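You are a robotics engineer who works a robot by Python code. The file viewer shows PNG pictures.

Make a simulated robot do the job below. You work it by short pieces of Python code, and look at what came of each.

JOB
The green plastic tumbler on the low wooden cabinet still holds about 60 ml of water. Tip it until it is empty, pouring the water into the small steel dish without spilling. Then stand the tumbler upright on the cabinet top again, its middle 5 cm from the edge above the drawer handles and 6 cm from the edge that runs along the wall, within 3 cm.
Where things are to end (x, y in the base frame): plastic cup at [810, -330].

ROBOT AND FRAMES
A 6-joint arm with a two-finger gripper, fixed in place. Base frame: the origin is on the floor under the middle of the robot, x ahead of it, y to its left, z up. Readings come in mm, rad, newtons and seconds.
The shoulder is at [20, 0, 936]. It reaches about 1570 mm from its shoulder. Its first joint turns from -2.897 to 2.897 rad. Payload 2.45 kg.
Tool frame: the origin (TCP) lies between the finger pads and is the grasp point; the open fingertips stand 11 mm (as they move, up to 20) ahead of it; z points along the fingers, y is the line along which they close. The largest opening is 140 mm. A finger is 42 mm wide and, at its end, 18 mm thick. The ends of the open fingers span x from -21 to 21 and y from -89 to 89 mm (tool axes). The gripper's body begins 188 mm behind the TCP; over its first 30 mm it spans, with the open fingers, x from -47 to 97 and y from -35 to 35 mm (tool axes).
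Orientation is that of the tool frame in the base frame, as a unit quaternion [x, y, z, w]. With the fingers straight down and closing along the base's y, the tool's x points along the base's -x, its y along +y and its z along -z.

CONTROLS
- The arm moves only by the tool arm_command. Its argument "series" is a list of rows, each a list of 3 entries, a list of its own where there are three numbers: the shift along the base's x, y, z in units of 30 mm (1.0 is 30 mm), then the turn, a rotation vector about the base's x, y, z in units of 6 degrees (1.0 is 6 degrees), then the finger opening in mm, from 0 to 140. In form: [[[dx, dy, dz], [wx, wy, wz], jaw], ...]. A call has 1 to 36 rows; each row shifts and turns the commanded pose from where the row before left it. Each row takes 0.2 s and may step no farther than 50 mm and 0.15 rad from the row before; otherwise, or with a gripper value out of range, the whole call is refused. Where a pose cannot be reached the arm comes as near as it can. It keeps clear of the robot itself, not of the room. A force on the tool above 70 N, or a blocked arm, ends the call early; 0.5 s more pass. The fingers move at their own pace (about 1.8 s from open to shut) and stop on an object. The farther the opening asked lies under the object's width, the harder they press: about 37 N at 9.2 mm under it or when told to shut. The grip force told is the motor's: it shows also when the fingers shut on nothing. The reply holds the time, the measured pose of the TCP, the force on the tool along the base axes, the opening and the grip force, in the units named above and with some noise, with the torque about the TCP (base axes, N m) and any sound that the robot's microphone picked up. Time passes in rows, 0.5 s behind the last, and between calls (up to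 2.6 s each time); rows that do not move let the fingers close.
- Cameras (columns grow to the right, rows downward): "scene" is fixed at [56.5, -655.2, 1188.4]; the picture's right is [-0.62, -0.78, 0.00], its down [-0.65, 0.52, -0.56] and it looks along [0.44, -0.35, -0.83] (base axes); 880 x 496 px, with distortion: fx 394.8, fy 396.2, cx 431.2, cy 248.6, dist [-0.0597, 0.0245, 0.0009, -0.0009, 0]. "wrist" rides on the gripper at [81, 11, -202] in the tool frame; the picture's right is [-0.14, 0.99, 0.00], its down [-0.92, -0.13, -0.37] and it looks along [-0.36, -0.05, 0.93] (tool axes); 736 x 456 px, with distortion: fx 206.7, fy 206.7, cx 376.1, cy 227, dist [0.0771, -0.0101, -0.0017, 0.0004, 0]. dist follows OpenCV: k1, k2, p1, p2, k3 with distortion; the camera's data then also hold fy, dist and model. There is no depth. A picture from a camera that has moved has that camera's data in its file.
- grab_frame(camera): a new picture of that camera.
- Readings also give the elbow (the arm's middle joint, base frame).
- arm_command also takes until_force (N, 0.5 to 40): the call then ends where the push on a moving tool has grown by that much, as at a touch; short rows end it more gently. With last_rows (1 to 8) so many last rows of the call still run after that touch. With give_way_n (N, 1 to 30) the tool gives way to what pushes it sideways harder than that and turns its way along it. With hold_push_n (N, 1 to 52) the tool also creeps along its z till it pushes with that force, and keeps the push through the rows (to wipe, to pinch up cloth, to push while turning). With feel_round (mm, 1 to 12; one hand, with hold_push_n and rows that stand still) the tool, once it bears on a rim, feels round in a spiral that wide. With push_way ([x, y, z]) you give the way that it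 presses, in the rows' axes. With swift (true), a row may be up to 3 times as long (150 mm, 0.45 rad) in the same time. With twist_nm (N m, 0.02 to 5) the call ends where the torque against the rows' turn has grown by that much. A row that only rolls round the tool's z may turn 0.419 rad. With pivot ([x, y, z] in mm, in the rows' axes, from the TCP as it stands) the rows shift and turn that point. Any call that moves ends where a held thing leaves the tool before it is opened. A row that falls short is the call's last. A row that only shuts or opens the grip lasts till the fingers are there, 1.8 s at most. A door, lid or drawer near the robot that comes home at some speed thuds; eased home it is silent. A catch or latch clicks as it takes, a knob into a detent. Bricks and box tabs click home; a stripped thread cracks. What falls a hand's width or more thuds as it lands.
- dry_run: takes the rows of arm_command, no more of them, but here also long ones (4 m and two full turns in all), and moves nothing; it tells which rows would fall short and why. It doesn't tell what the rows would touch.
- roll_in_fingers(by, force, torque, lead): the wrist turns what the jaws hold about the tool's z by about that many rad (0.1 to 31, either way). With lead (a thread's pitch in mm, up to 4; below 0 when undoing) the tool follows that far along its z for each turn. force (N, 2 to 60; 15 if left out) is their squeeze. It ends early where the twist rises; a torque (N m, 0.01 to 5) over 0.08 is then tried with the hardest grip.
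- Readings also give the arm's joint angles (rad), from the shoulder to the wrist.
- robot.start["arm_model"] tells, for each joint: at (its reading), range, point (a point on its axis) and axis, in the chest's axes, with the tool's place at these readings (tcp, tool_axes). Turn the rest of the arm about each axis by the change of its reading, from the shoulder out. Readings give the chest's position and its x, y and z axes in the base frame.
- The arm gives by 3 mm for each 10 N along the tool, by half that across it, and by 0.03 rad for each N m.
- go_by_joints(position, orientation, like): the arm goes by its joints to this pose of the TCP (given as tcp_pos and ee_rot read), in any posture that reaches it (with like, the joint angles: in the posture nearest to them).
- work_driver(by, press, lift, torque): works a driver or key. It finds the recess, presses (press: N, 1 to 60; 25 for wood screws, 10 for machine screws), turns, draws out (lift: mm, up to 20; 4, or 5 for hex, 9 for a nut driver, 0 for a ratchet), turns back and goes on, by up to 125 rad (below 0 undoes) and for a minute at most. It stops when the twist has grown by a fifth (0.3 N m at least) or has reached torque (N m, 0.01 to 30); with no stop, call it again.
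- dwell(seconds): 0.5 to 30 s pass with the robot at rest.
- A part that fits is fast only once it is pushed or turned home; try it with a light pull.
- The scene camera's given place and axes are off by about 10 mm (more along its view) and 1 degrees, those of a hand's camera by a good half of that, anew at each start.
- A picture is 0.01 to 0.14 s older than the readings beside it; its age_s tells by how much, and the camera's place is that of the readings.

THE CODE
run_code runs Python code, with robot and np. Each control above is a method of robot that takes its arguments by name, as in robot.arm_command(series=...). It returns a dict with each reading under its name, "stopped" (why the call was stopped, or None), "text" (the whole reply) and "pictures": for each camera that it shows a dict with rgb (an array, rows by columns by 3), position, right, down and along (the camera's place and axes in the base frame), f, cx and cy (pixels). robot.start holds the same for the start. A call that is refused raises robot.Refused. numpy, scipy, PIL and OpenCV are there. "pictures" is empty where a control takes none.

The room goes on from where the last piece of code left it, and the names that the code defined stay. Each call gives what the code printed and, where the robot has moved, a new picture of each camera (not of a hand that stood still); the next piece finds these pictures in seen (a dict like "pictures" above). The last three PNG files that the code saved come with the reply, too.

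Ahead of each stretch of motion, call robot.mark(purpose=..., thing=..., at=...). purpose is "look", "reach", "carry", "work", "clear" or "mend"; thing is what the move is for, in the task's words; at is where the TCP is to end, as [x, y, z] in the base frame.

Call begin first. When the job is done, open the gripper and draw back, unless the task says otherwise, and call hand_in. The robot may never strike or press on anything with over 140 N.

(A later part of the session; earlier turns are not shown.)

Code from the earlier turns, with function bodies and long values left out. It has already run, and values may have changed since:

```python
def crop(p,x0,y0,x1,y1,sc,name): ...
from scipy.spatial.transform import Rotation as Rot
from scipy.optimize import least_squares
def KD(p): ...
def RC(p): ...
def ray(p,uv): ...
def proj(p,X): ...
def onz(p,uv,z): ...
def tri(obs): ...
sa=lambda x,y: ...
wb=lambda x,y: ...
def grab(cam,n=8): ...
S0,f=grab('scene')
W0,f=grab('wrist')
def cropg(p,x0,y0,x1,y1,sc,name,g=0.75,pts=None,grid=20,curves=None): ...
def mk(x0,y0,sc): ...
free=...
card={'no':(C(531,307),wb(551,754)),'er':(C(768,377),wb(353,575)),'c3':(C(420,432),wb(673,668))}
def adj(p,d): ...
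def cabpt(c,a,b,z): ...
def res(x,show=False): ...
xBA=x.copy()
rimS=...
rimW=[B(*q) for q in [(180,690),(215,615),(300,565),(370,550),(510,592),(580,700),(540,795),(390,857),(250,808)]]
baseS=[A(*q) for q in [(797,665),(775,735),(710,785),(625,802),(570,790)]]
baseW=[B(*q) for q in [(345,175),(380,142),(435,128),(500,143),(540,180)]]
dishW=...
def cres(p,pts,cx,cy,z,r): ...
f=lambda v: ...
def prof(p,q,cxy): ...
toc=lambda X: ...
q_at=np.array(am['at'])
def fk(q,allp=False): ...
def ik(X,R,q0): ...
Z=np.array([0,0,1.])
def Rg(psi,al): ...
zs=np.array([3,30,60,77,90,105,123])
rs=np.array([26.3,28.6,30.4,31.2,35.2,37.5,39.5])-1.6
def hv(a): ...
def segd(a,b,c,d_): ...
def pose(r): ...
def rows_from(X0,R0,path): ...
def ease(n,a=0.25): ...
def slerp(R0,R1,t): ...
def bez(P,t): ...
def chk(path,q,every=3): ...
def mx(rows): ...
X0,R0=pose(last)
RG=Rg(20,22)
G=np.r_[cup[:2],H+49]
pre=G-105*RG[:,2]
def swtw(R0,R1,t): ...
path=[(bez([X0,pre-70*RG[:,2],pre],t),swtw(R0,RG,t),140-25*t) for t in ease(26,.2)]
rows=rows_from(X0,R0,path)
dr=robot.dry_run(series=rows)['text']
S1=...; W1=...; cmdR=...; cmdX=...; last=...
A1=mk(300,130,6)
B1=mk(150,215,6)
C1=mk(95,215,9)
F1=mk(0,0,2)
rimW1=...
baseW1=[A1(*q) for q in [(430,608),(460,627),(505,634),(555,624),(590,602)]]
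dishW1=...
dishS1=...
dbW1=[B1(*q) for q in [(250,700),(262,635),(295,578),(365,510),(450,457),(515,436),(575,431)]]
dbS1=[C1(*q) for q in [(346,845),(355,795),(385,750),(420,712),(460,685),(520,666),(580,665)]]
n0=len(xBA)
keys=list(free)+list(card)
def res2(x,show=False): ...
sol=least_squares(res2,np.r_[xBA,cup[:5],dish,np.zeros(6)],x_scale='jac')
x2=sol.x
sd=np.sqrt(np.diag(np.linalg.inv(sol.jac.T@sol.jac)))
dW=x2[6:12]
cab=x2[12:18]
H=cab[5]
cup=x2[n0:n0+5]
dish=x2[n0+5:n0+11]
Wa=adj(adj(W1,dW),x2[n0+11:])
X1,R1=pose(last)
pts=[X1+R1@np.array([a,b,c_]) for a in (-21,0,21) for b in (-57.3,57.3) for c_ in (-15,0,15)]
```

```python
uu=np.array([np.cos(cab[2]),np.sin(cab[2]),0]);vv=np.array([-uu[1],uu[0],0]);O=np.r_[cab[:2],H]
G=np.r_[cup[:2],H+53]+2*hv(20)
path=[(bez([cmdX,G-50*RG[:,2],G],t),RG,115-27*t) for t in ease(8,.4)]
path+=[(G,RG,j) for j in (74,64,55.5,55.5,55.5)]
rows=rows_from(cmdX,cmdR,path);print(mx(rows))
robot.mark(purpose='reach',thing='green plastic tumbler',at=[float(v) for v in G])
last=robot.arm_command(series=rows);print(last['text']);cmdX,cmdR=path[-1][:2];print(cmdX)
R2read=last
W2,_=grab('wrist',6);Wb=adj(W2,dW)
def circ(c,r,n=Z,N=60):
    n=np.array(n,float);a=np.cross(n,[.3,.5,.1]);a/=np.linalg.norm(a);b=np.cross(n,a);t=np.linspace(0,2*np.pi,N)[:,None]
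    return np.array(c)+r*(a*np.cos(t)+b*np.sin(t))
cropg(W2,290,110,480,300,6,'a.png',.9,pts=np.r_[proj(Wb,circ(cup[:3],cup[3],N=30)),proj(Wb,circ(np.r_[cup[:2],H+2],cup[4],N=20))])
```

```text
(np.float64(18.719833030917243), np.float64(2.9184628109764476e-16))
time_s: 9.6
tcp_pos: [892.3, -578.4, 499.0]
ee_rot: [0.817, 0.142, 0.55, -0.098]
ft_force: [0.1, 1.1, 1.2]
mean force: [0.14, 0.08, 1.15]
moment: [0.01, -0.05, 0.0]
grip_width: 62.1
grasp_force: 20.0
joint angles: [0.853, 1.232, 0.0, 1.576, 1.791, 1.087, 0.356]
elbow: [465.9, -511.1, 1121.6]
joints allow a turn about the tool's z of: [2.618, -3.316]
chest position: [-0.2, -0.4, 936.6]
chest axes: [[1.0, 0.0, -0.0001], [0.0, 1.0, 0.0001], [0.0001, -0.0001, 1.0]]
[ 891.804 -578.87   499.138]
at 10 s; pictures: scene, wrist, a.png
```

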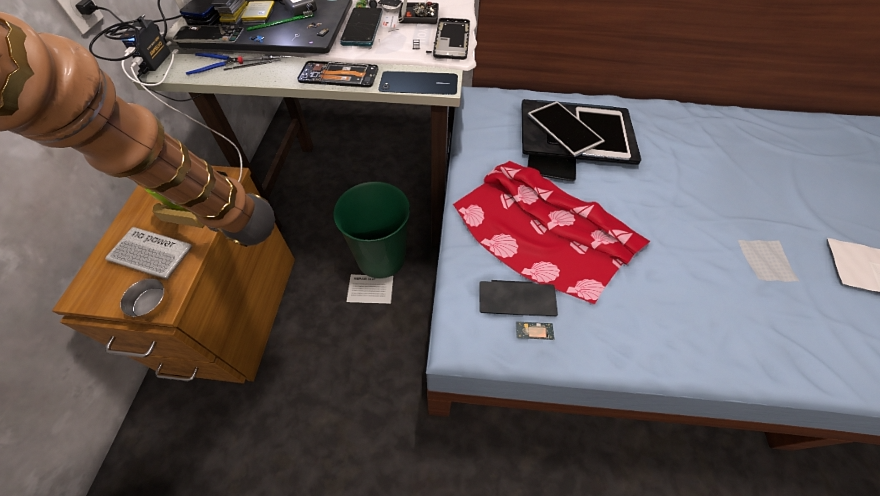

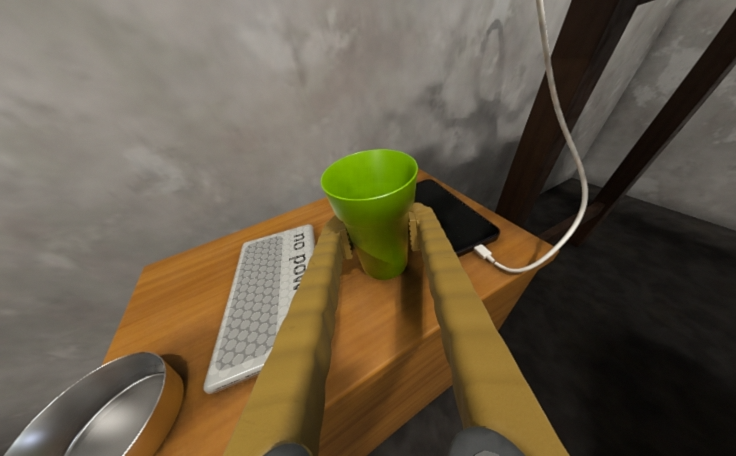

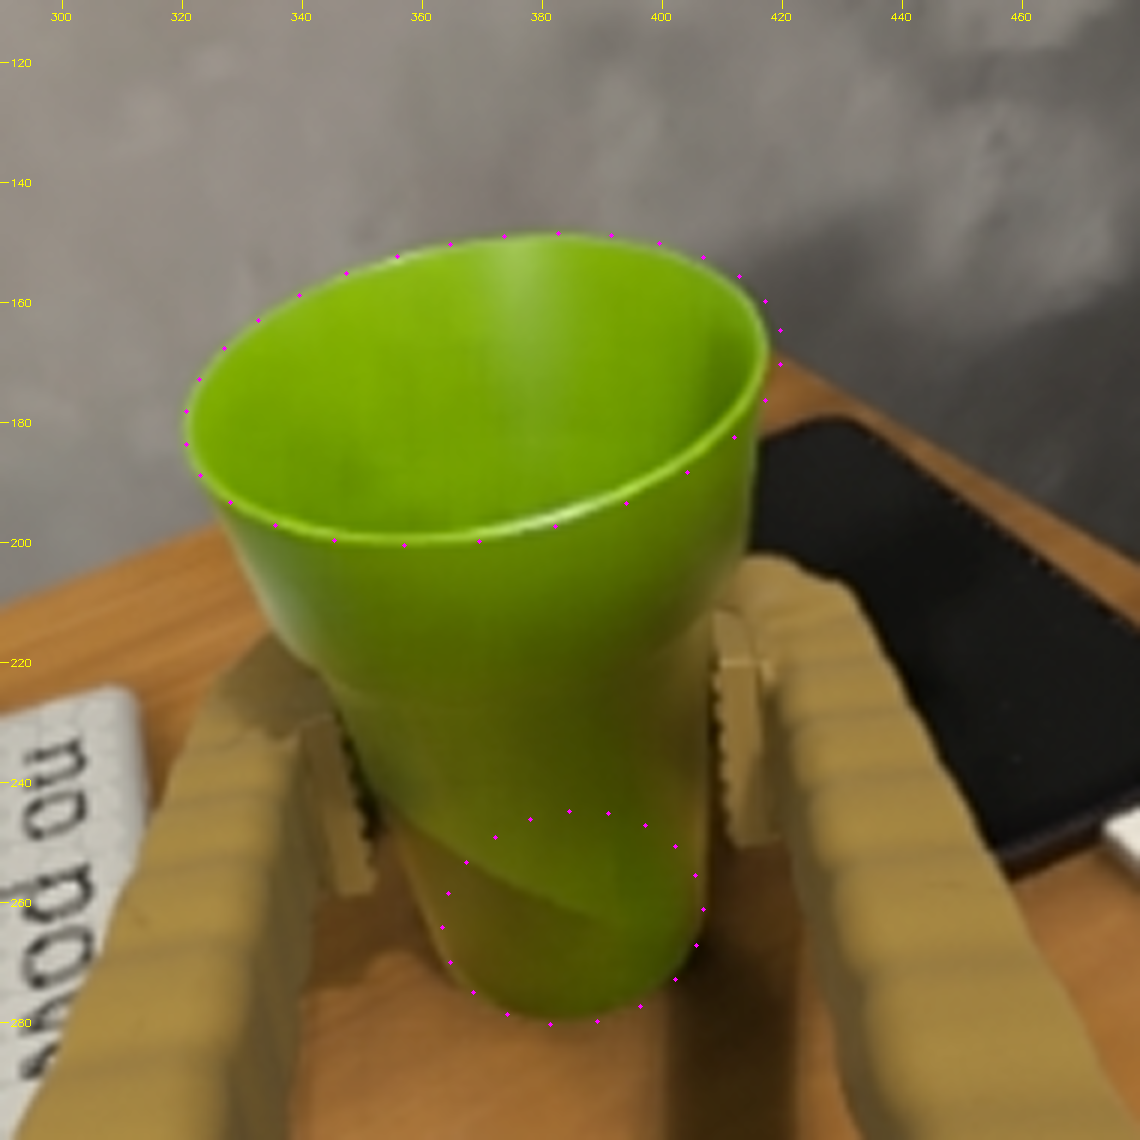

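```python
A2=mk(290,110,6)
rimW2=[A2(*q) for q in [(185,425),(198,378),(240,335),(300,295),(400,256),(500,236),(580,234),(660,244),(720,268),(755,303),(769,350),(750,408),(700,458),(630,496),(555,523),(470,541),(380,545),(300,534),(235,508),(198,470)]]
baseW2=[A2(*q) for q in [(455,975),(490,1003),(530,1018),(570,1021),(620,1010),(665,985),(695,945)]]
X2,R2=pose(R2read)
so=least_squares(lambda v:cres(Wb,rimW2,v[0],v[1],cup[2],v[2]),[*cup[:2],39.5]);print(so.x,so.fun.round(1))
sb=least_squares(lambda v:cres(Wb,baseW2,v[0],v[1],H+2,v[2]),[*cup[:2],26]);print(sb.x,sb.fun.round(1))
rimC=np.r_[so.x[:2],cup[2]]-X2;rimR=so.x[2];print('rim from tcp',rimC)
# finger outline in the tool frame
for q in [(283,325),(335,325),(305,270),(235,435),(468,275),(505,345),(545,425)]:
    o,dd=ray(Wb,q);o=R2.T@(o-X2);dd=R2.T@dd;print((o+dd*(12-o[0])/dd[0]).round(),end=' ')
d=hv(20-75);ax=np.cross(Z,d);lipO=rimC+rimR*d
def liph(th): return np.interp(th,[0,30,55,68,76,84,95,120],[118,80,46,28,21,17,15,15])
def pourpose(th,back=10):
    Rt=Rot.from_rotvec(ax*np.radians(th)).as_matrix()
    lip=np.r_[dish[:2],dish[2]+liph(th)]-back*d
    return lip-Rt@lipO,Rt@RG
cupP=np.concatenate([circ(rimC+(z-122)*Z,np.interp(z,zs,rs+1.6),N=48) for z in np.linspace(0,122,32)])@RG
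finP=np.array([[a,b,c_] for a in (-21,0,21) for b in (-62,-31,31,62) for c_ in np.linspace(-188,20,30)])
rimP=circ(dish[:3],dish[3],N=90)
def clear(X,R):
    out=[]
    for P in (cupP,finP):
        Q=P@R.T+X;out.append(np.linalg.norm(Q[:,None]-rimP[None],axis=2).min())
        c_=np.c_[(Q-O)@uu,(Q-O)@vv,Q[:,2]-H];e=np.maximum(np.maximum([-20,0,-400]-c_,c_-[441,270,0]),0);out.append(np.linalg.norm(e,axis=1).min())
    return np.round(out)
q=np.array(last['joint angles']);print()
for th in (30,45,55,62,68,72,76,80,84,90,100,110,115):
    X,R=pourpose(th);q=ik(X,R,q);print(th,toc(X).round(),clear(X,R),q.round(2),fk(q,True)[2][5].round())
Xe,Re=pourpose(55)
ts=ease(28,.3);ctrl=[cmdX,cmdX+120*Z,Xe+90*Z+20*uu,Xe]
sm=lambda t:(lambda u:u*u*(3-2*u))(np.clip(t,0,1))
path=[(bez(ctrl,t),Rot.from_rotvec(ax*np.radians(55*sm(((i+1)/28-.42)/.58))).as_matrix()@RG,55.5) for i,t in enumerate(ts)]
for X,R,j in path[::2]: print(toc(X).round(),round(np.degrees(Rot.from_matrix(R@RG.T).magnitude())),clear(X,R))
rows=rows_from(cmdX,cmdR,path);print(mx(rows))
```

```text
[ 889.8   -578.993   39.155] [-0.3  0.1 -0.5 -0.3 -0.1  0.5  0.3  0.6  0.3 -0.5 -0.7 -0.3  0.  -0.1
 -0.   0.3  0.4  0.4  0.3 -0.2]
[ 891.582 -578.604   27.068] [ 0.1 -0.1 -0.   0.  -0.1  0.2 -0.1]
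rim from tcp [-2.5   -0.593 68.915]
[  12.  -42. -128.] [  12.  -19. -132.] [ 12. -48. -84.] [  12.  -39. -164.] [  12.   47. -108.] [  12.   42. -147.] [  12.   40. -167.] 
30 [-37.  83.  70.] [22. 25.  5. 16.] [0.91 1.1  0.   2.1  1.67 1.12 0.5 ] [ 423. -521.  659.]
45 [-45.  84.  69.] [28. 40.  5.  6.] [ 0.91  1.11 -0.    2.05  1.52  1.12  0.84] [ 440. -545.  654.]
55 [-48.  85.  69.] [27. 44.  5. 12.] [ 0.92  1.12 -0.    2.    1.42  1.15  1.07] [ 452. -562.  647.]
62 [-48.  85.  69.] [24. 45.  2.  9.] [ 0.92  1.14 -0.    1.97  1.36  1.18  1.22] [ 460. -574.  639.]
68 [-48.  85.  69.] [20. 45.  8. 11.] [0.92 1.15 0.   1.94 1.31 1.21 1.35] [ 468. -585.  631.]
72 [-47.  84.  71.] [19. 46. 10. 11.] [ 0.92  1.16 -0.    1.92  1.29  1.24  1.43] [ 473. -592.  627.]
76 [-46.  84.  72.] [17. 47. 12. 11.] [ 0.92  1.17 -0.    1.89  1.26  1.26  1.51] [ 478. -599.  622.]
80 [-44.  84.  76.] [17. 48. 13. 12.] [ 0.92  1.18 -0.    1.87  1.24  1.29  1.59] [ 483. -606.  618.]
84 [-42.  83.  79.] [18. 48. 14. 14.] [ 0.92  1.18 -0.    1.85  1.22  1.32  1.67] [ 488. -613.  614.]
90 [-39.  83.  85.] [20. 47. 15. 19.] [ 0.92  1.2  -0.    1.82  1.19  1.37  1.79] [ 495. -623.  608.]
100 [-31.  81.  96.] [24. 46. 17. 29.] [0.92 1.22 0.   1.77 1.16 1.46 1.97] [ 506. -639.  597.]
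110 [-22.  80. 106.] [28. 46. 22. 40.] [ 0.92  1.24 -0.    1.73  1.15  1.54  2.15] [ 516. -653.  583.]
115 [-16.  79. 110.] [28. 46. 24. 46.] [0.92 1.26 0.   1.7  1.15 1.59 2.24] [ 520. -659.  575.]
[279.  90.  55.] 0 [168.   1. 112.  28.]
[278.  90.  66.] 0 [168.  13. 116.  39.]
[270.  90.  85.] 0 [162.  32. 119.  58.]
[252.  89. 105.] 0 [146.  52. 117.  78.]
[223.  89. 122.] 0 [121.  69. 109.  95.]
[186.  88. 133.] 0 [ 93.  80.  99. 106.]
[145.  88. 139.] 1 [ 66.  85.  90. 111.]
[101.  87. 139.] 6 [ 56.  84.  85. 106.]
[ 59.  86. 134.] 13 [46. 77. 69. 93.]
[ 20.  85. 124.] 23 [37. 65. 46. 75.]
[-12.  85. 110.] 33 [28. 52. 34. 53.]
[-34.  85.  93.] 43 [38. 48.  4. 31.]
[-44.  85.  79.] 50 [35. 49.  6. 15.]
[-48.  85.  70.] 54 [28. 45.  6. 13.]
(np.float64(21.707731007607165), np.float64(0.08835734723638104))
at 10 s; pictures: none, as the robot has not moved
```

```python
def liph(th): return np.interp(th,[0,30,55,68,76,84,95,120],[118,84,50,30,22,17,15,15])
def lipb(th): return np.interp(th,[0,50,62,70,80,90,120],[40,33,21,15,13,10,8])
def pourpose(th):
    Rt=Rot.from_rotvec(ax*np.radians(th)).as_matrix()
    lip=np.r_[dish[:2],dish[2]+liph(th)]-lipb(th)*d
    return lip-Rt@lipO,Rt@RG
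for th in (52,58,62,66,70,76,84,90,100,115): print(th,clear(*pourpose(th)),end=' ')
Xe,Re=pourpose(52);N=28
ctrl=[cmdX,cmdX+115*Z,Xe+85*Z,Xe]
path=[(bez(ctrl,t),Rot.from_rotvec(ax*np.radians(52*sm(((i+1)/N-.42)/.58))).as_matrix()@RG,55.5) for i,t in enumerate(ease(N,.3))]
cl=np.array([clear(X,R) for X,R,j in path[3:]]).min(0);print('\n',cl)
rows=rows_from(cmdX,cmdR,path)
dr=robot.dry_run(series=rows+rows_from(Xe,Re,[(*pourpose(t),55.5) for t in (60,68,76,84,92,100,108,116)]))['text'];print(dr)
if 'every row' in dr and cl.min()>10:
    robot.mark(purpose='carry',thing='green plastic tumbler',at=[float(v) for v in Xe])
    last=robot.arm_command(series=rows);print(last['text']);cmdX,cmdR=path[-1][:2];print(cmdX,Rot.from_matrix(cmdR).as_quat())
def view(name='a.png',box=(250,40,530,300),sc=4):
    Wn,_=grab('wrist',4);Wc=adj(Wn,dW);X,R=pose(last);Rt=R@R2.T
    lip=X+Rt@lipO;print('lip-dish',lip-dish[:3])
    pts=np.r_[proj(Wc,circ(X+Rt@rimC,rimR,Rt@Z,N=24)),proj(Wc,circ(dish[:3],dish[3],N=24)),proj(Wc,[lip,[*lip[:2],dish[2]],[*lip[:2],H+3]])]
    cropg(Wn,*box,sc,name,.9,pts=pts);return Wn
W3=view();R3read=last
```

```text
52 [41. 58. 14. 22.] 58 [34. 55. 12. 20.] 62 [29. 53. 11. 18.] 66 [25. 50. 11. 15.] 70 [21. 49. 12. 13.] 76 [18. 49. 14. 12.] 84 [18. 48. 15. 14.] 90 [20. 47. 15. 19.] 100 [24. 46. 17. 29.] 115 [29. 46. 23. 45.] 
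 [35. 21. 14. 22.]
every row is in reach
time_s: 15.6
tcp_pos: [643.3, -336.5, 517.6]
ee_rot: [0.837, -0.091, 0.342, -0.417]
ft_force: [-0.1, -0.4, -1.2]
moment: [0.01, -0.02, -0.01]
grip_width: 62.1
grasp_force: 21.0
joint angles: [0.913, 1.11, 0.0, 2.058, 1.466, 1.136, 0.962]
elbow: [414.8, -511.4, 1203.6]
joints allow a turn about the tool's z of: [1.92, -3.84]
chest position: [-0.2, -0.4, 936.6]
chest axes: [[1.0, 0.0, -0.0001], [0.0, 1.0, 0.0001], [0.0001, -0.0001, 1.0]]
[ 643.571 -336.462  518.936] [ 0.837 -0.093  0.341 -0.417]
lip-dish [-17.88   25.558  53.207]
at 16 s; pictures: scene, wrist, a.png
```

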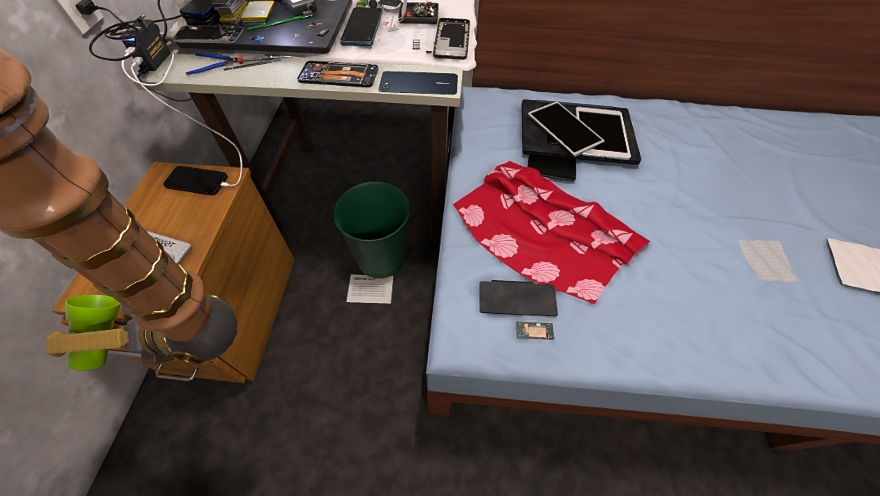

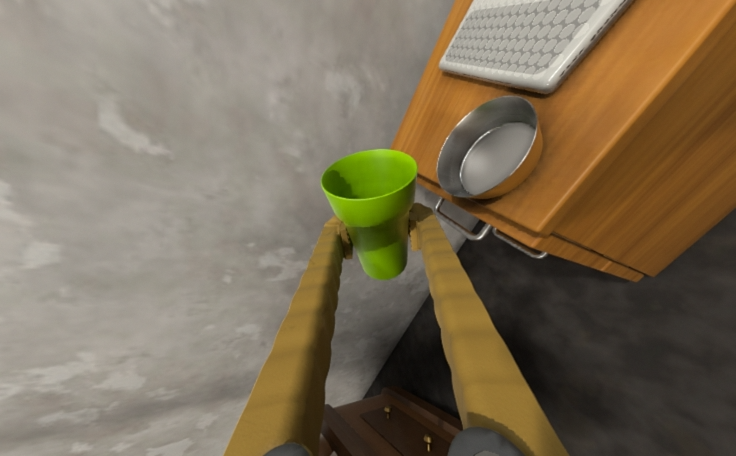

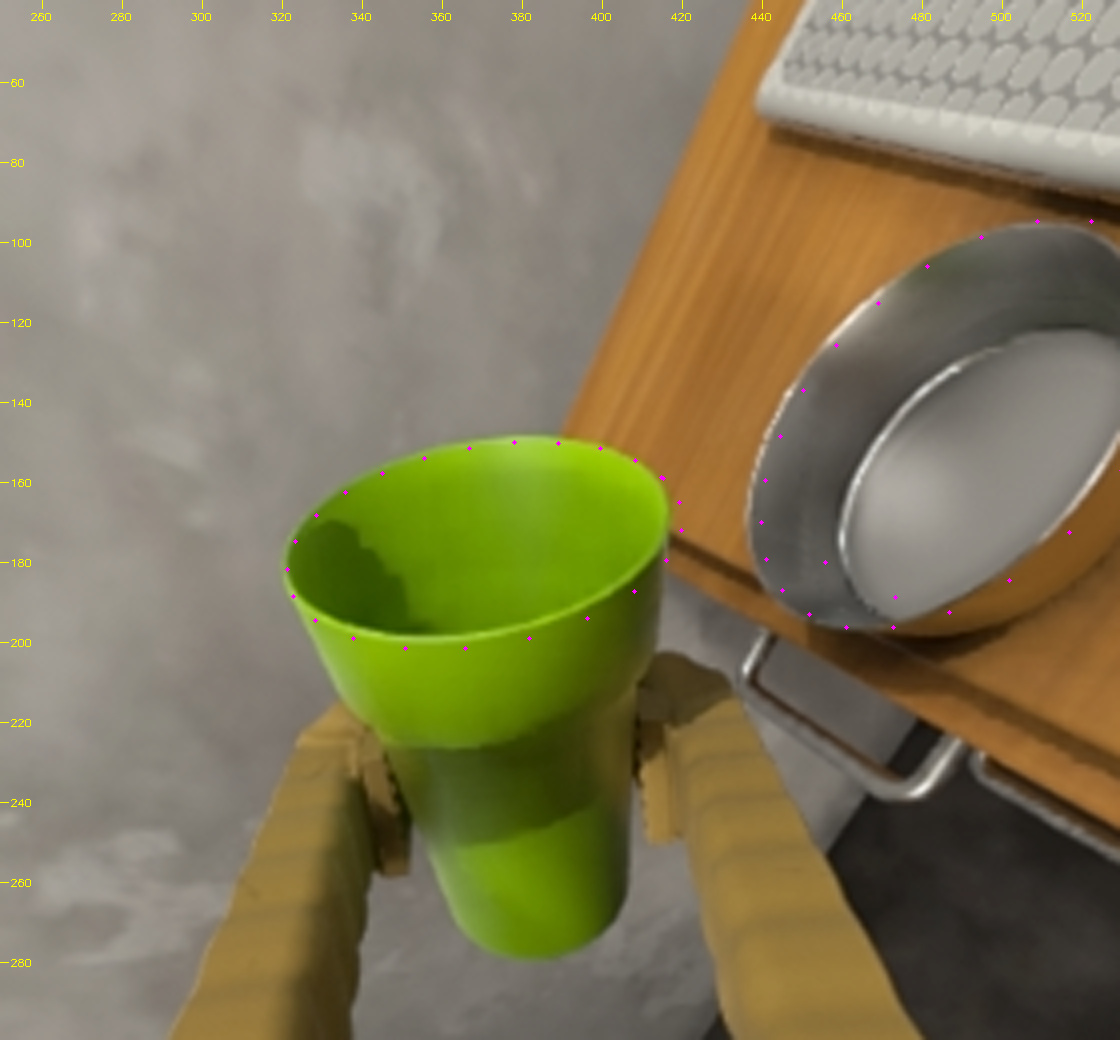

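```python
ths=52+np.cumsum([1,2,2.5,2.5,2,1.5,1,.7]+[.5]*28);print(ths[-1])
path=[(*pourpose(t),55.5) for t in ths]
rows=rows_from(cmdX,cmdR,path)
robot.mark(purpose='work',thing='pour the water from the green plastic tumbler into the small steel dish',at=[float(v) for v in pourpose(116)[0]])
last=robot.arm_command(series=rows);print(last['text']);cmdX,cmdR=path[-1][:2];print(cmdX,Rot.from_matrix(cmdR).as_quat())
W4=view(box=(290,70,530,290),sc=5)
```

```text
79.2
time_s: 23.1
tcp_pos: [656.4, -354.6, 522.2]
ee_rot: [0.78, -0.211, 0.2, -0.554]
ft_force: [-0.3, 0.0, -0.5]
moment: [-0.04, 0.01, -0.01]
grip_width: 62.1
grasp_force: 19.2
joint angles: [0.916, 1.171, 0.0, 1.883, 1.241, 1.285, 1.576]
elbow: [420.0, -526.4, 1163.8]
joints allow a turn about the tool's z of: [1.396, -4.538]
chest position: [-0.2, -0.4, 936.6]
chest axes: [[1.0, 0.0, -0.0001], [0.0, 1.0, 0.0001], [0.0001, -0.0001, 1.0]]
[ 655.51  -353.512  521.794] [ 0.78  -0.212  0.201 -0.554]
lip-dish [-6.349  9.783 20.692]
at 23 s; pictures: scene, wrist, a.png
```

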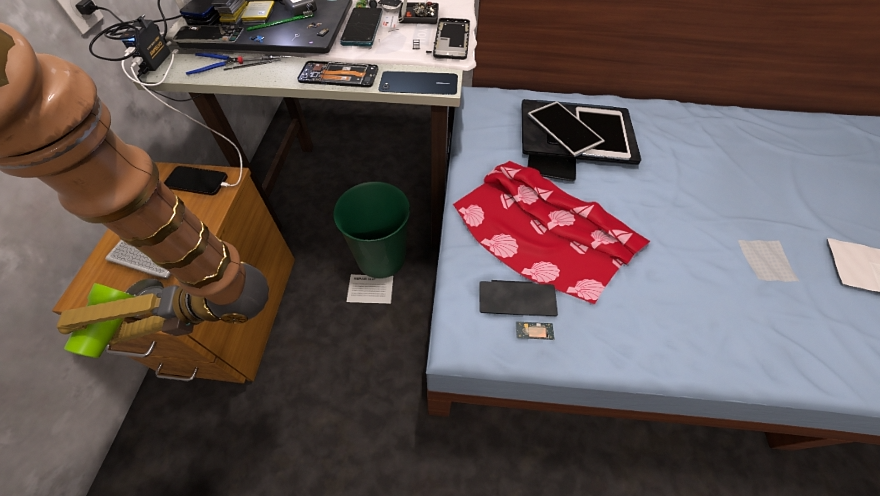

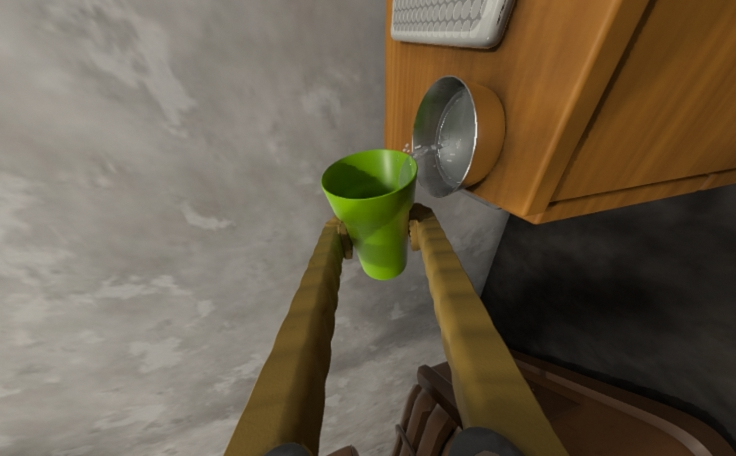

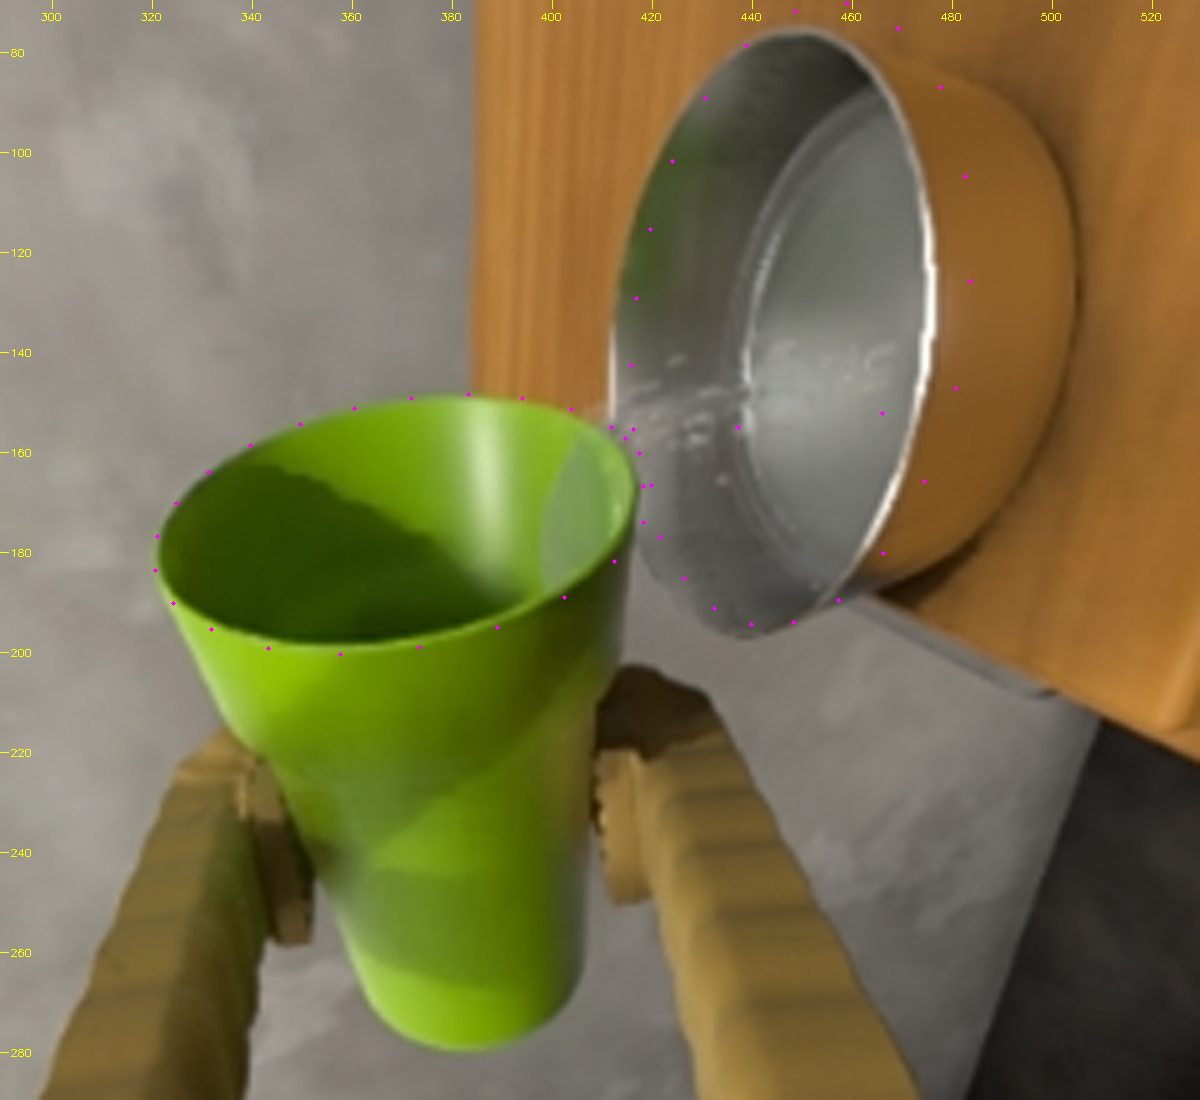

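```python
def liph(th): return np.interp(th,[0,30,55,68,76,84,95,120],[118,84,50,30,22,18,17,17])
ths=79.2+np.cumsum([.5]*18+[.7,.9,1.1,1.4,1.7,2,2.3,2.5,2.5,2.5,2.5,2.5,2.5,2.5,2.3,2,1.3,.6]);print(ths[-1])
path=[(*pourpose(t),55.5) for t in ths]
rows=rows_from(cmdX,cmdR,path)
last=robot.arm_command(series=rows);print(last['text']);cmdX,cmdR=path[-1][:2];print(cmdX,Rot.from_matrix(cmdR).as_quat());thc=ths[-1]
W5=view(box=(290,50,550,290),sc=4)
```

```text
122.0
time_s: 33.5
tcp_pos: [680.8, -387.4, 564.8]
ee_rot: [-0.603, 0.374, 0.041, 0.704]
ft_force: [0.7, 0.0, 0.7]
moment: [0.04, 0.05, 0.03]
grip_width: 62.1
grasp_force: 19.2
joint angles: [0.922, 1.274, 0.0, 1.669, 1.154, 1.648, 2.367]
elbow: [434.1, -545.1, 1095.5]
joints allow a turn about the tool's z of: [0.524, -5.236]
chest position: [-0.2, -0.4, 936.6]
chest axes: [[1.0, 0.0, -0.0001], [0.0, 1.0, 0.0001], [0.0001, -0.0001, 1.0]]
[ 679.495 -387.766  563.097] [-0.603  0.373  0.039  0.704]
lip-dish [-3.184  6.787 18.795]
at 34 s; pictures: scene, wrist, a.png
```

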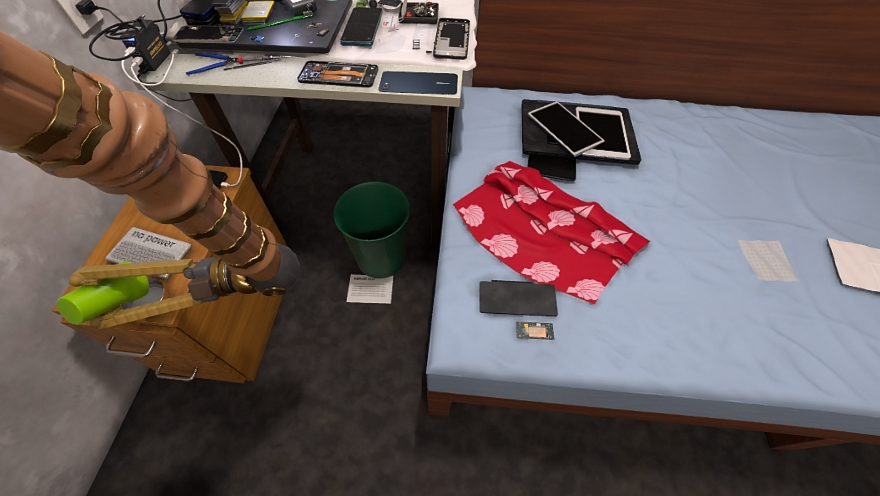

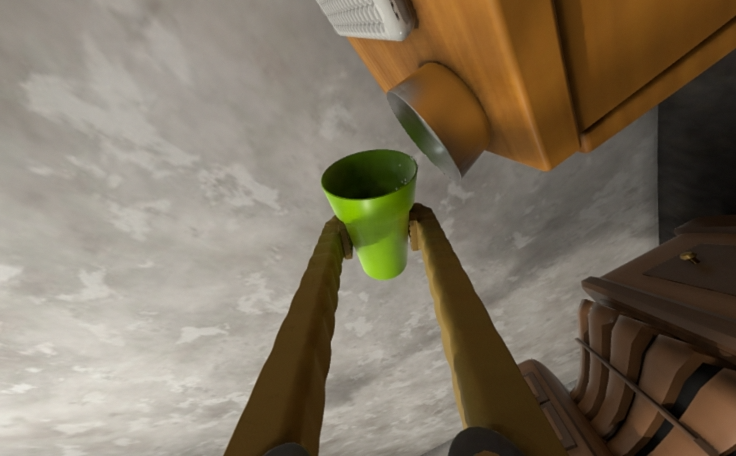

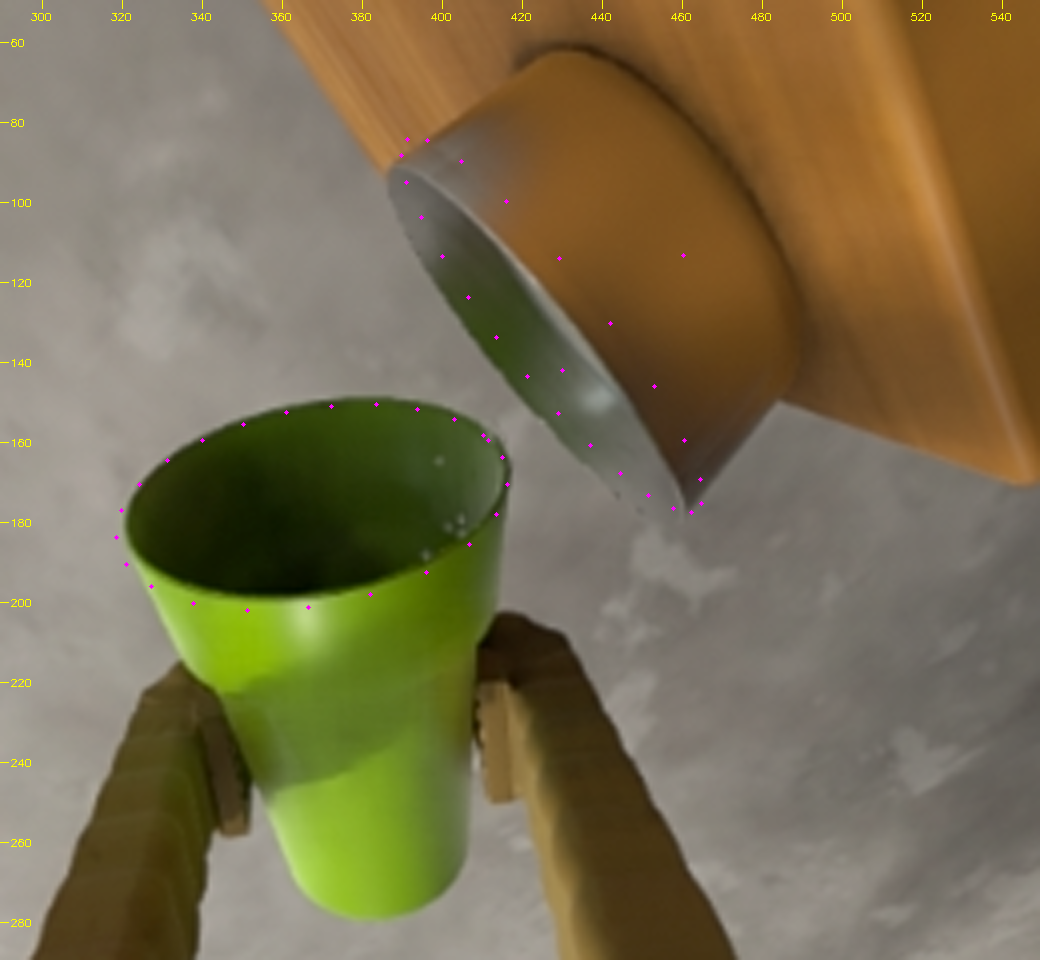

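```python
T=np.array([811.3+1.3,-331+0.3,X2[2]]);N=30
ctrl=[cmdX,cmdX-35*d+20*Z,T+125*Z-10*vv,T+6*Z]
tt=ease(N,.5);tr=np.r_[ease(23,.3),np.ones(N-23)]
path=[(bez(ctrl,t),Rot.from_rotvec(ax*np.radians(thc*(1-r_))).as_matrix()@RG,55.5) for t,r_ in zip(tt,tr)]
for (X,R,j),r_ in list(zip(path,tr))[::2]: print(toc(X).round(),round(thc*(1-r_)),clear(X,R),(X+R@RG.T@lipO-dish[:3]).round())
rows=rows_from(cmdX,cmdR,path);print(mx(rows))
cl=np.array([clear(X,R) for X,R,j in path]).min(0);print(cl)
dr=robot.dry_run(series=rows)['text'];print(dr)
if 'every row' in dr and cl[[0,2,3]].min()>18 and mx(rows)[1]<.15:
    robot.mark(purpose='carry',thing='green plastic tumbler',at=[float(v) for v in T])
    last=robot.arm_command(series=rows);print(last['text']);cmdX,cmdR=path[-1][:2]
    if last['stopped'] is None:
        last=robot.arm_command(series=[[[0,0,-z/30],[0,0,0],55.5] for z in (2,1.5,1.2,1,1,1,1,1)],until_force=2.5);print(last['text'],last['stopped'])
    W6,_=grab('wrist',4);cropg(W6,0,0,736,456,2,'a.png',.9,grid=0)
```

```text
[ -7.  77. 117.] 121 [31. 49. 28. 54.] [-4.  6. 18.]
[ -9.  78. 118.] 115 [36. 54. 27. 53.] [-1.  2. 23.]
[-12.  80. 121.] 105 [45. 67. 26. 54.] [ 4. -3. 36.]
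[-14.  84. 125.] 91 [60. 85. 28. 58.] [12. -7. 54.]
[-14.  93. 130.] 78 [72. 99. 36. 64.] [23. -7. 76.]
[-10. 106. 136.] 64 [74. 94. 39. 67.] [ 37.  -3. 100.]
[ -2. 123. 139.] 51 [71. 87. 44. 74.] [ 53.   4. 122.]
[  8. 143. 140.] 37 [65. 82. 54. 81.] [ 71.  15. 141.]
[ 20. 162. 136.] 24 [63. 77. 69. 86.] [ 88.  29. 153.]
[ 30. 179. 127.] 12 [62. 70. 79. 88.] [101.  43. 156.]
[ 39. 193. 114.] 3 [63. 59. 80. 83.] [111.  55. 149.]
[ 44. 202.  97.] 0 [66. 44. 72. 70.] [120.  60. 135.]
[ 47. 208.  81.] 0 [70. 28. 59. 54.] [125.  62. 119.]
[ 48. 210.  67.] 0 [72. 14. 47. 40.] [128.  63. 105.]
[ 48. 211.  60.] 0 [72.  7. 41. 33.] [128.  64.  98.]
(np.float64(11.484777951085698), np.float64(0.11826321313712561))
[31.  6. 26. 32.]
every row is in reach
time_s: 40.1
tcp_pos: [813.6, -332.5, 504.4]
ee_rot: [0.817, 0.142, 0.551, -0.094]
ft_force: [0.1, 0.1, 0.3]
moment: [0.02, -0.03, 0.03]
grip_width: 62.1
grasp_force: 19.0
joint angles: [0.696, 1.152, 0.0, 2.054, 2.124, 1.22, -0.063]
elbow: [525.7, -423.4, 1176.3]
joints allow a turn about the tool's z of: [2.967, -2.967]
chest position: [-0.2, -0.4, 936.6]
chest axes: [[1.0, 0.0, -0.0001], [0.0, 1.0, 0.0001], [0.0001, -0.0001, 1.0]]
time_s: 42.0
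tcp_pos: [813.9, -330.8, 499.0]
ee_rot: [0.817, 0.142, 0.55, -0.095]
ft_force: [0.0, 0.1, 1.3]
moment: [0.04, 0.0, 0.01]
grip_width: 62.1
grasp_force: 19.7
joint angles: [0.698, 1.161, 0.0, 2.051, 2.126, 1.222, -0.066]
elbow: [525.3, -425.0, 1167.4]
joints allow a turn about the tool's z of: [2.967, -2.967]
chest position: [-0.2, -0.4, 936.6]
chest axes: [[1.0, 0.0, -0.0001], [0.0, 1.0, 0.0001], [0.0001, -0.0001, 1.0]]
stopped in row 7: the force on the tool changed by as much as was asked; the commanded pose now lies on the row's line, as far along as the tool got stopped in row 7: the force on the tool changed by as much as was asked; the commanded pose now lies on the row's line, as far along as the tool got
at 42 s; pictures: scene, wrist, a.png
```

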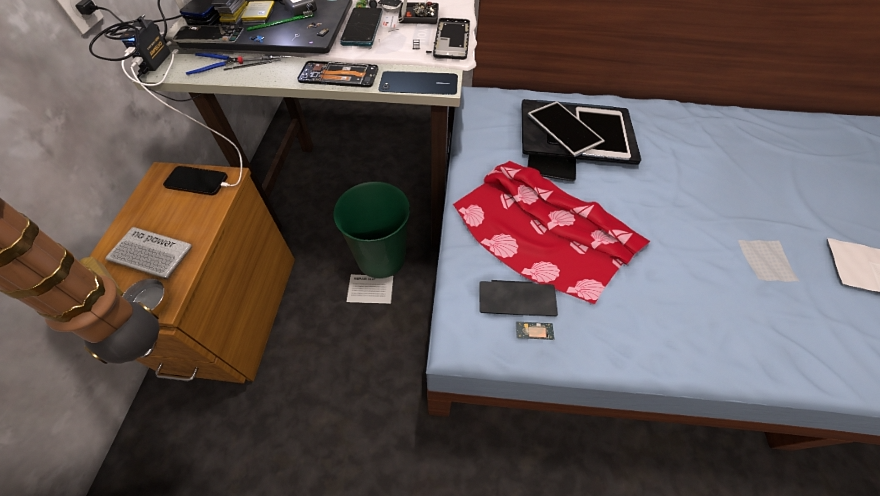

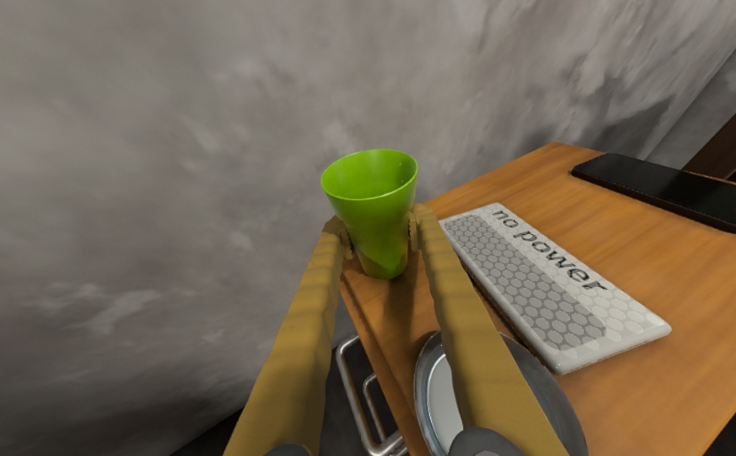

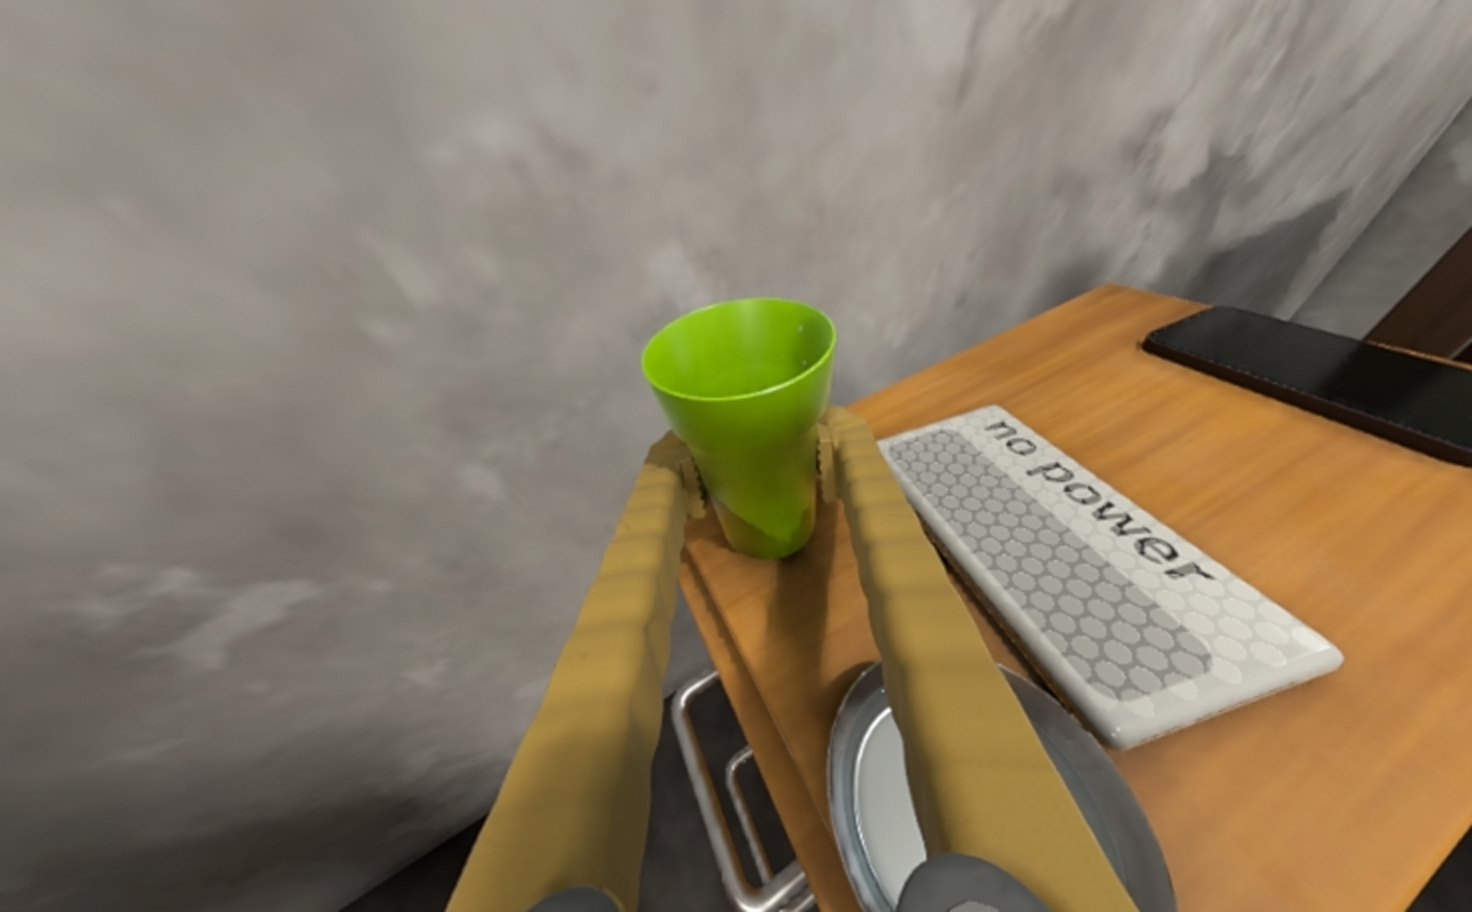

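```python
Xc=pose(last)[0];E=Xc-110*hv(20)+150*Z
path=[(Xc,RG,j) for j in (70,88,106,118)]+[(bez([Xc,Xc-85*RG[:,2]+10*Z,E],t),RG,min(140,122+40*t)) for t in ease(11,.4)]
print(np.array([clear(X,R) for X,R,j in path]).min(0)[2:])
robot.mark(purpose='clear',thing='green plastic tumbler',at=[float(v) for v in E])
last=robot.arm_command(series=rows_from(Xc,RG,path));print(last['text'])
W7,_=grab('wrist',6);S7,_=grab('scene',6);Wc=adj(W7,dW)
tg=np.array([811.3,-331])
cropg(W7,270,190,560,456,4,'a.png',.9,pts=np.r_[proj(Wc,circ(np.r_[tg,cup[2]],rimR,N=20)),proj(Wc,circ(np.r_[tg,H+2],26.5,N=14)),proj(Wc,circ(dish[:3],dish[3],N=20))])
cropg(S7,0,150,300,440,3,'b.png',.8)
```

```text
[35. 26.]
time_s: 47.1
tcp_pos: [708.6, -367.2, 649.5]
ee_rot: [0.818, 0.142, 0.549, -0.094]
ft_force: [0.2, -0.1, 0.2]
moment: [0.03, 0.01, 0.0]
grip_width: 139.3
grasp_force: 0.0
joint angles: [0.85, 0.922, 0.0, 2.244, 1.957, 1.192, -0.024]
elbow: [409.6, -441.9, 1319.6]
joints allow a turn about the tool's z of: [2.967, -2.967]
chest position: [-0.2, -0.4, 936.6]
chest axes: [[1.0, 0.0, -0.0001], [0.0, 1.0, 0.0001], [0.0001, -0.0001, 1.0]]
at 47 s; pictures: scene, wrist, a.png, b.png
```

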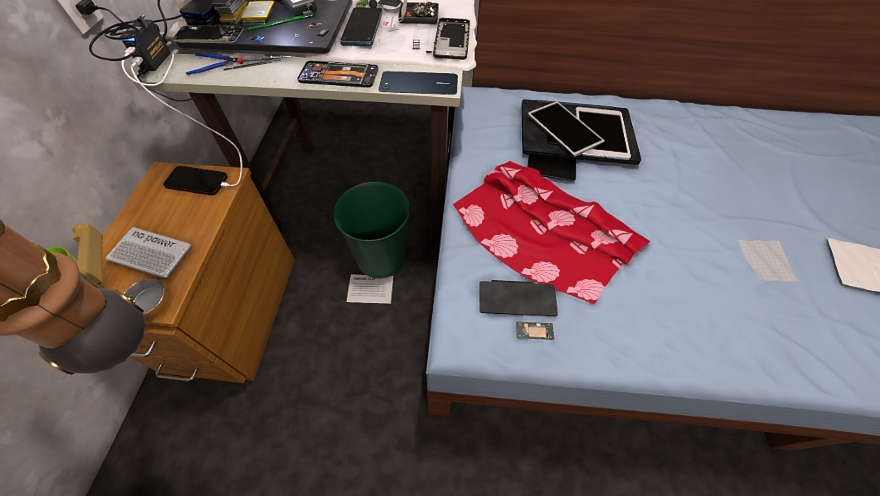

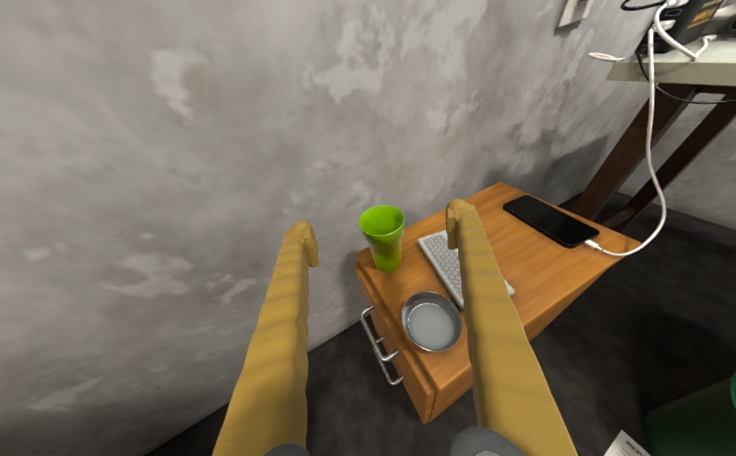

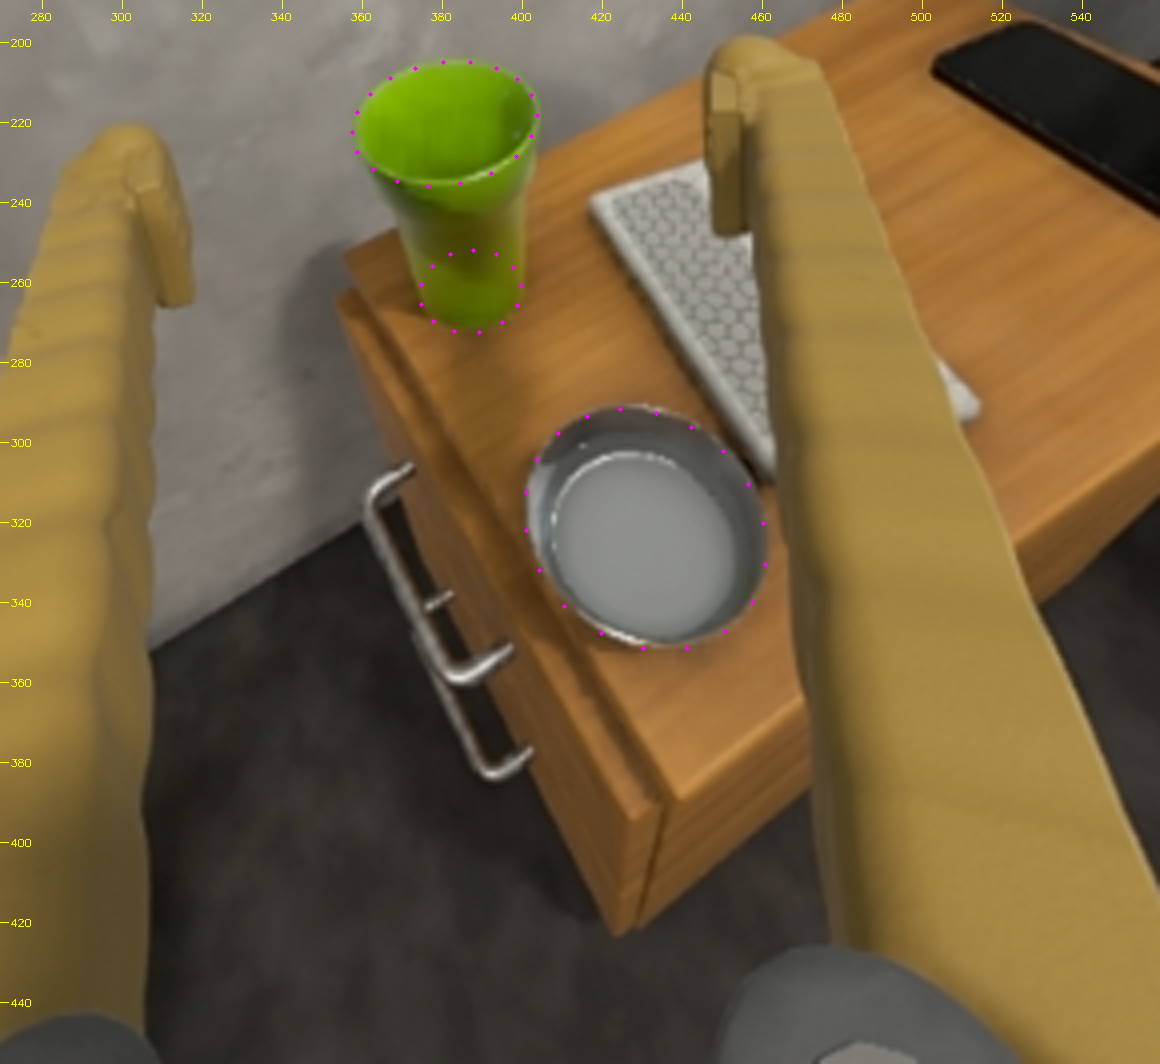

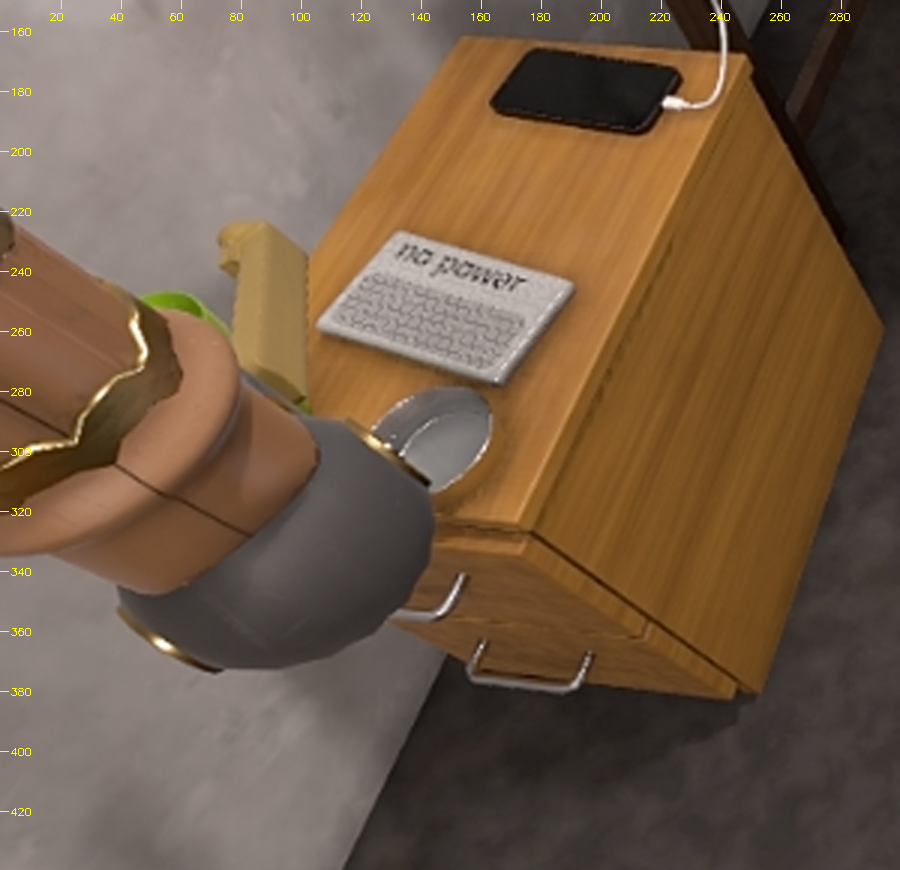

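```python
A7=mk(270,190,4)
b=least_squares(lambda v:cres(Wc,[A7(*q) for q in [(420,305),(437,322),(470,331),(503,321),(522,298)]],v[0],v[1],H+2,26.7),tg).x
FL=onz(Wc,A7(343,256),H);FR=onz(Wc,A7(678,800),H);BL=onz(Wc,A7(700,77),H)
dl=lambda P,Q:abs(np.cross((Q-P)/np.linalg.norm(Q-P),np.r_[b,H]-P)[2])
print('base',b,'front',dl(FL,FR),'wall side',dl(FL,BL))
for hh in (12,15,18): r1=34.5+hh*.25;print(hh,np.pi*hh*(34.5**2+34.5*r1+r1*r1)/3000)
cropg(W7,385,275,480,370,10,'a.png',.9,grid=0,pts=proj(Wc,circ(np.r_[dish[:2],H+2+15],38.3,N=16)))
cropg(W6,400,315,600,456,5,'b.png',.8,grid=0,pts=proj(adj(W6,dW),circ(np.r_[dish[:2],H+2+15],38.3,N=24)))
```

```text
base [ 812.284 -331.03 ] front 47.35172077641101 wall side 60.65626440548749
12 48.88632328251077
15 62.40675631585699
18 76.46793598470236
at 47 s; pictures: a.png, b.png
```

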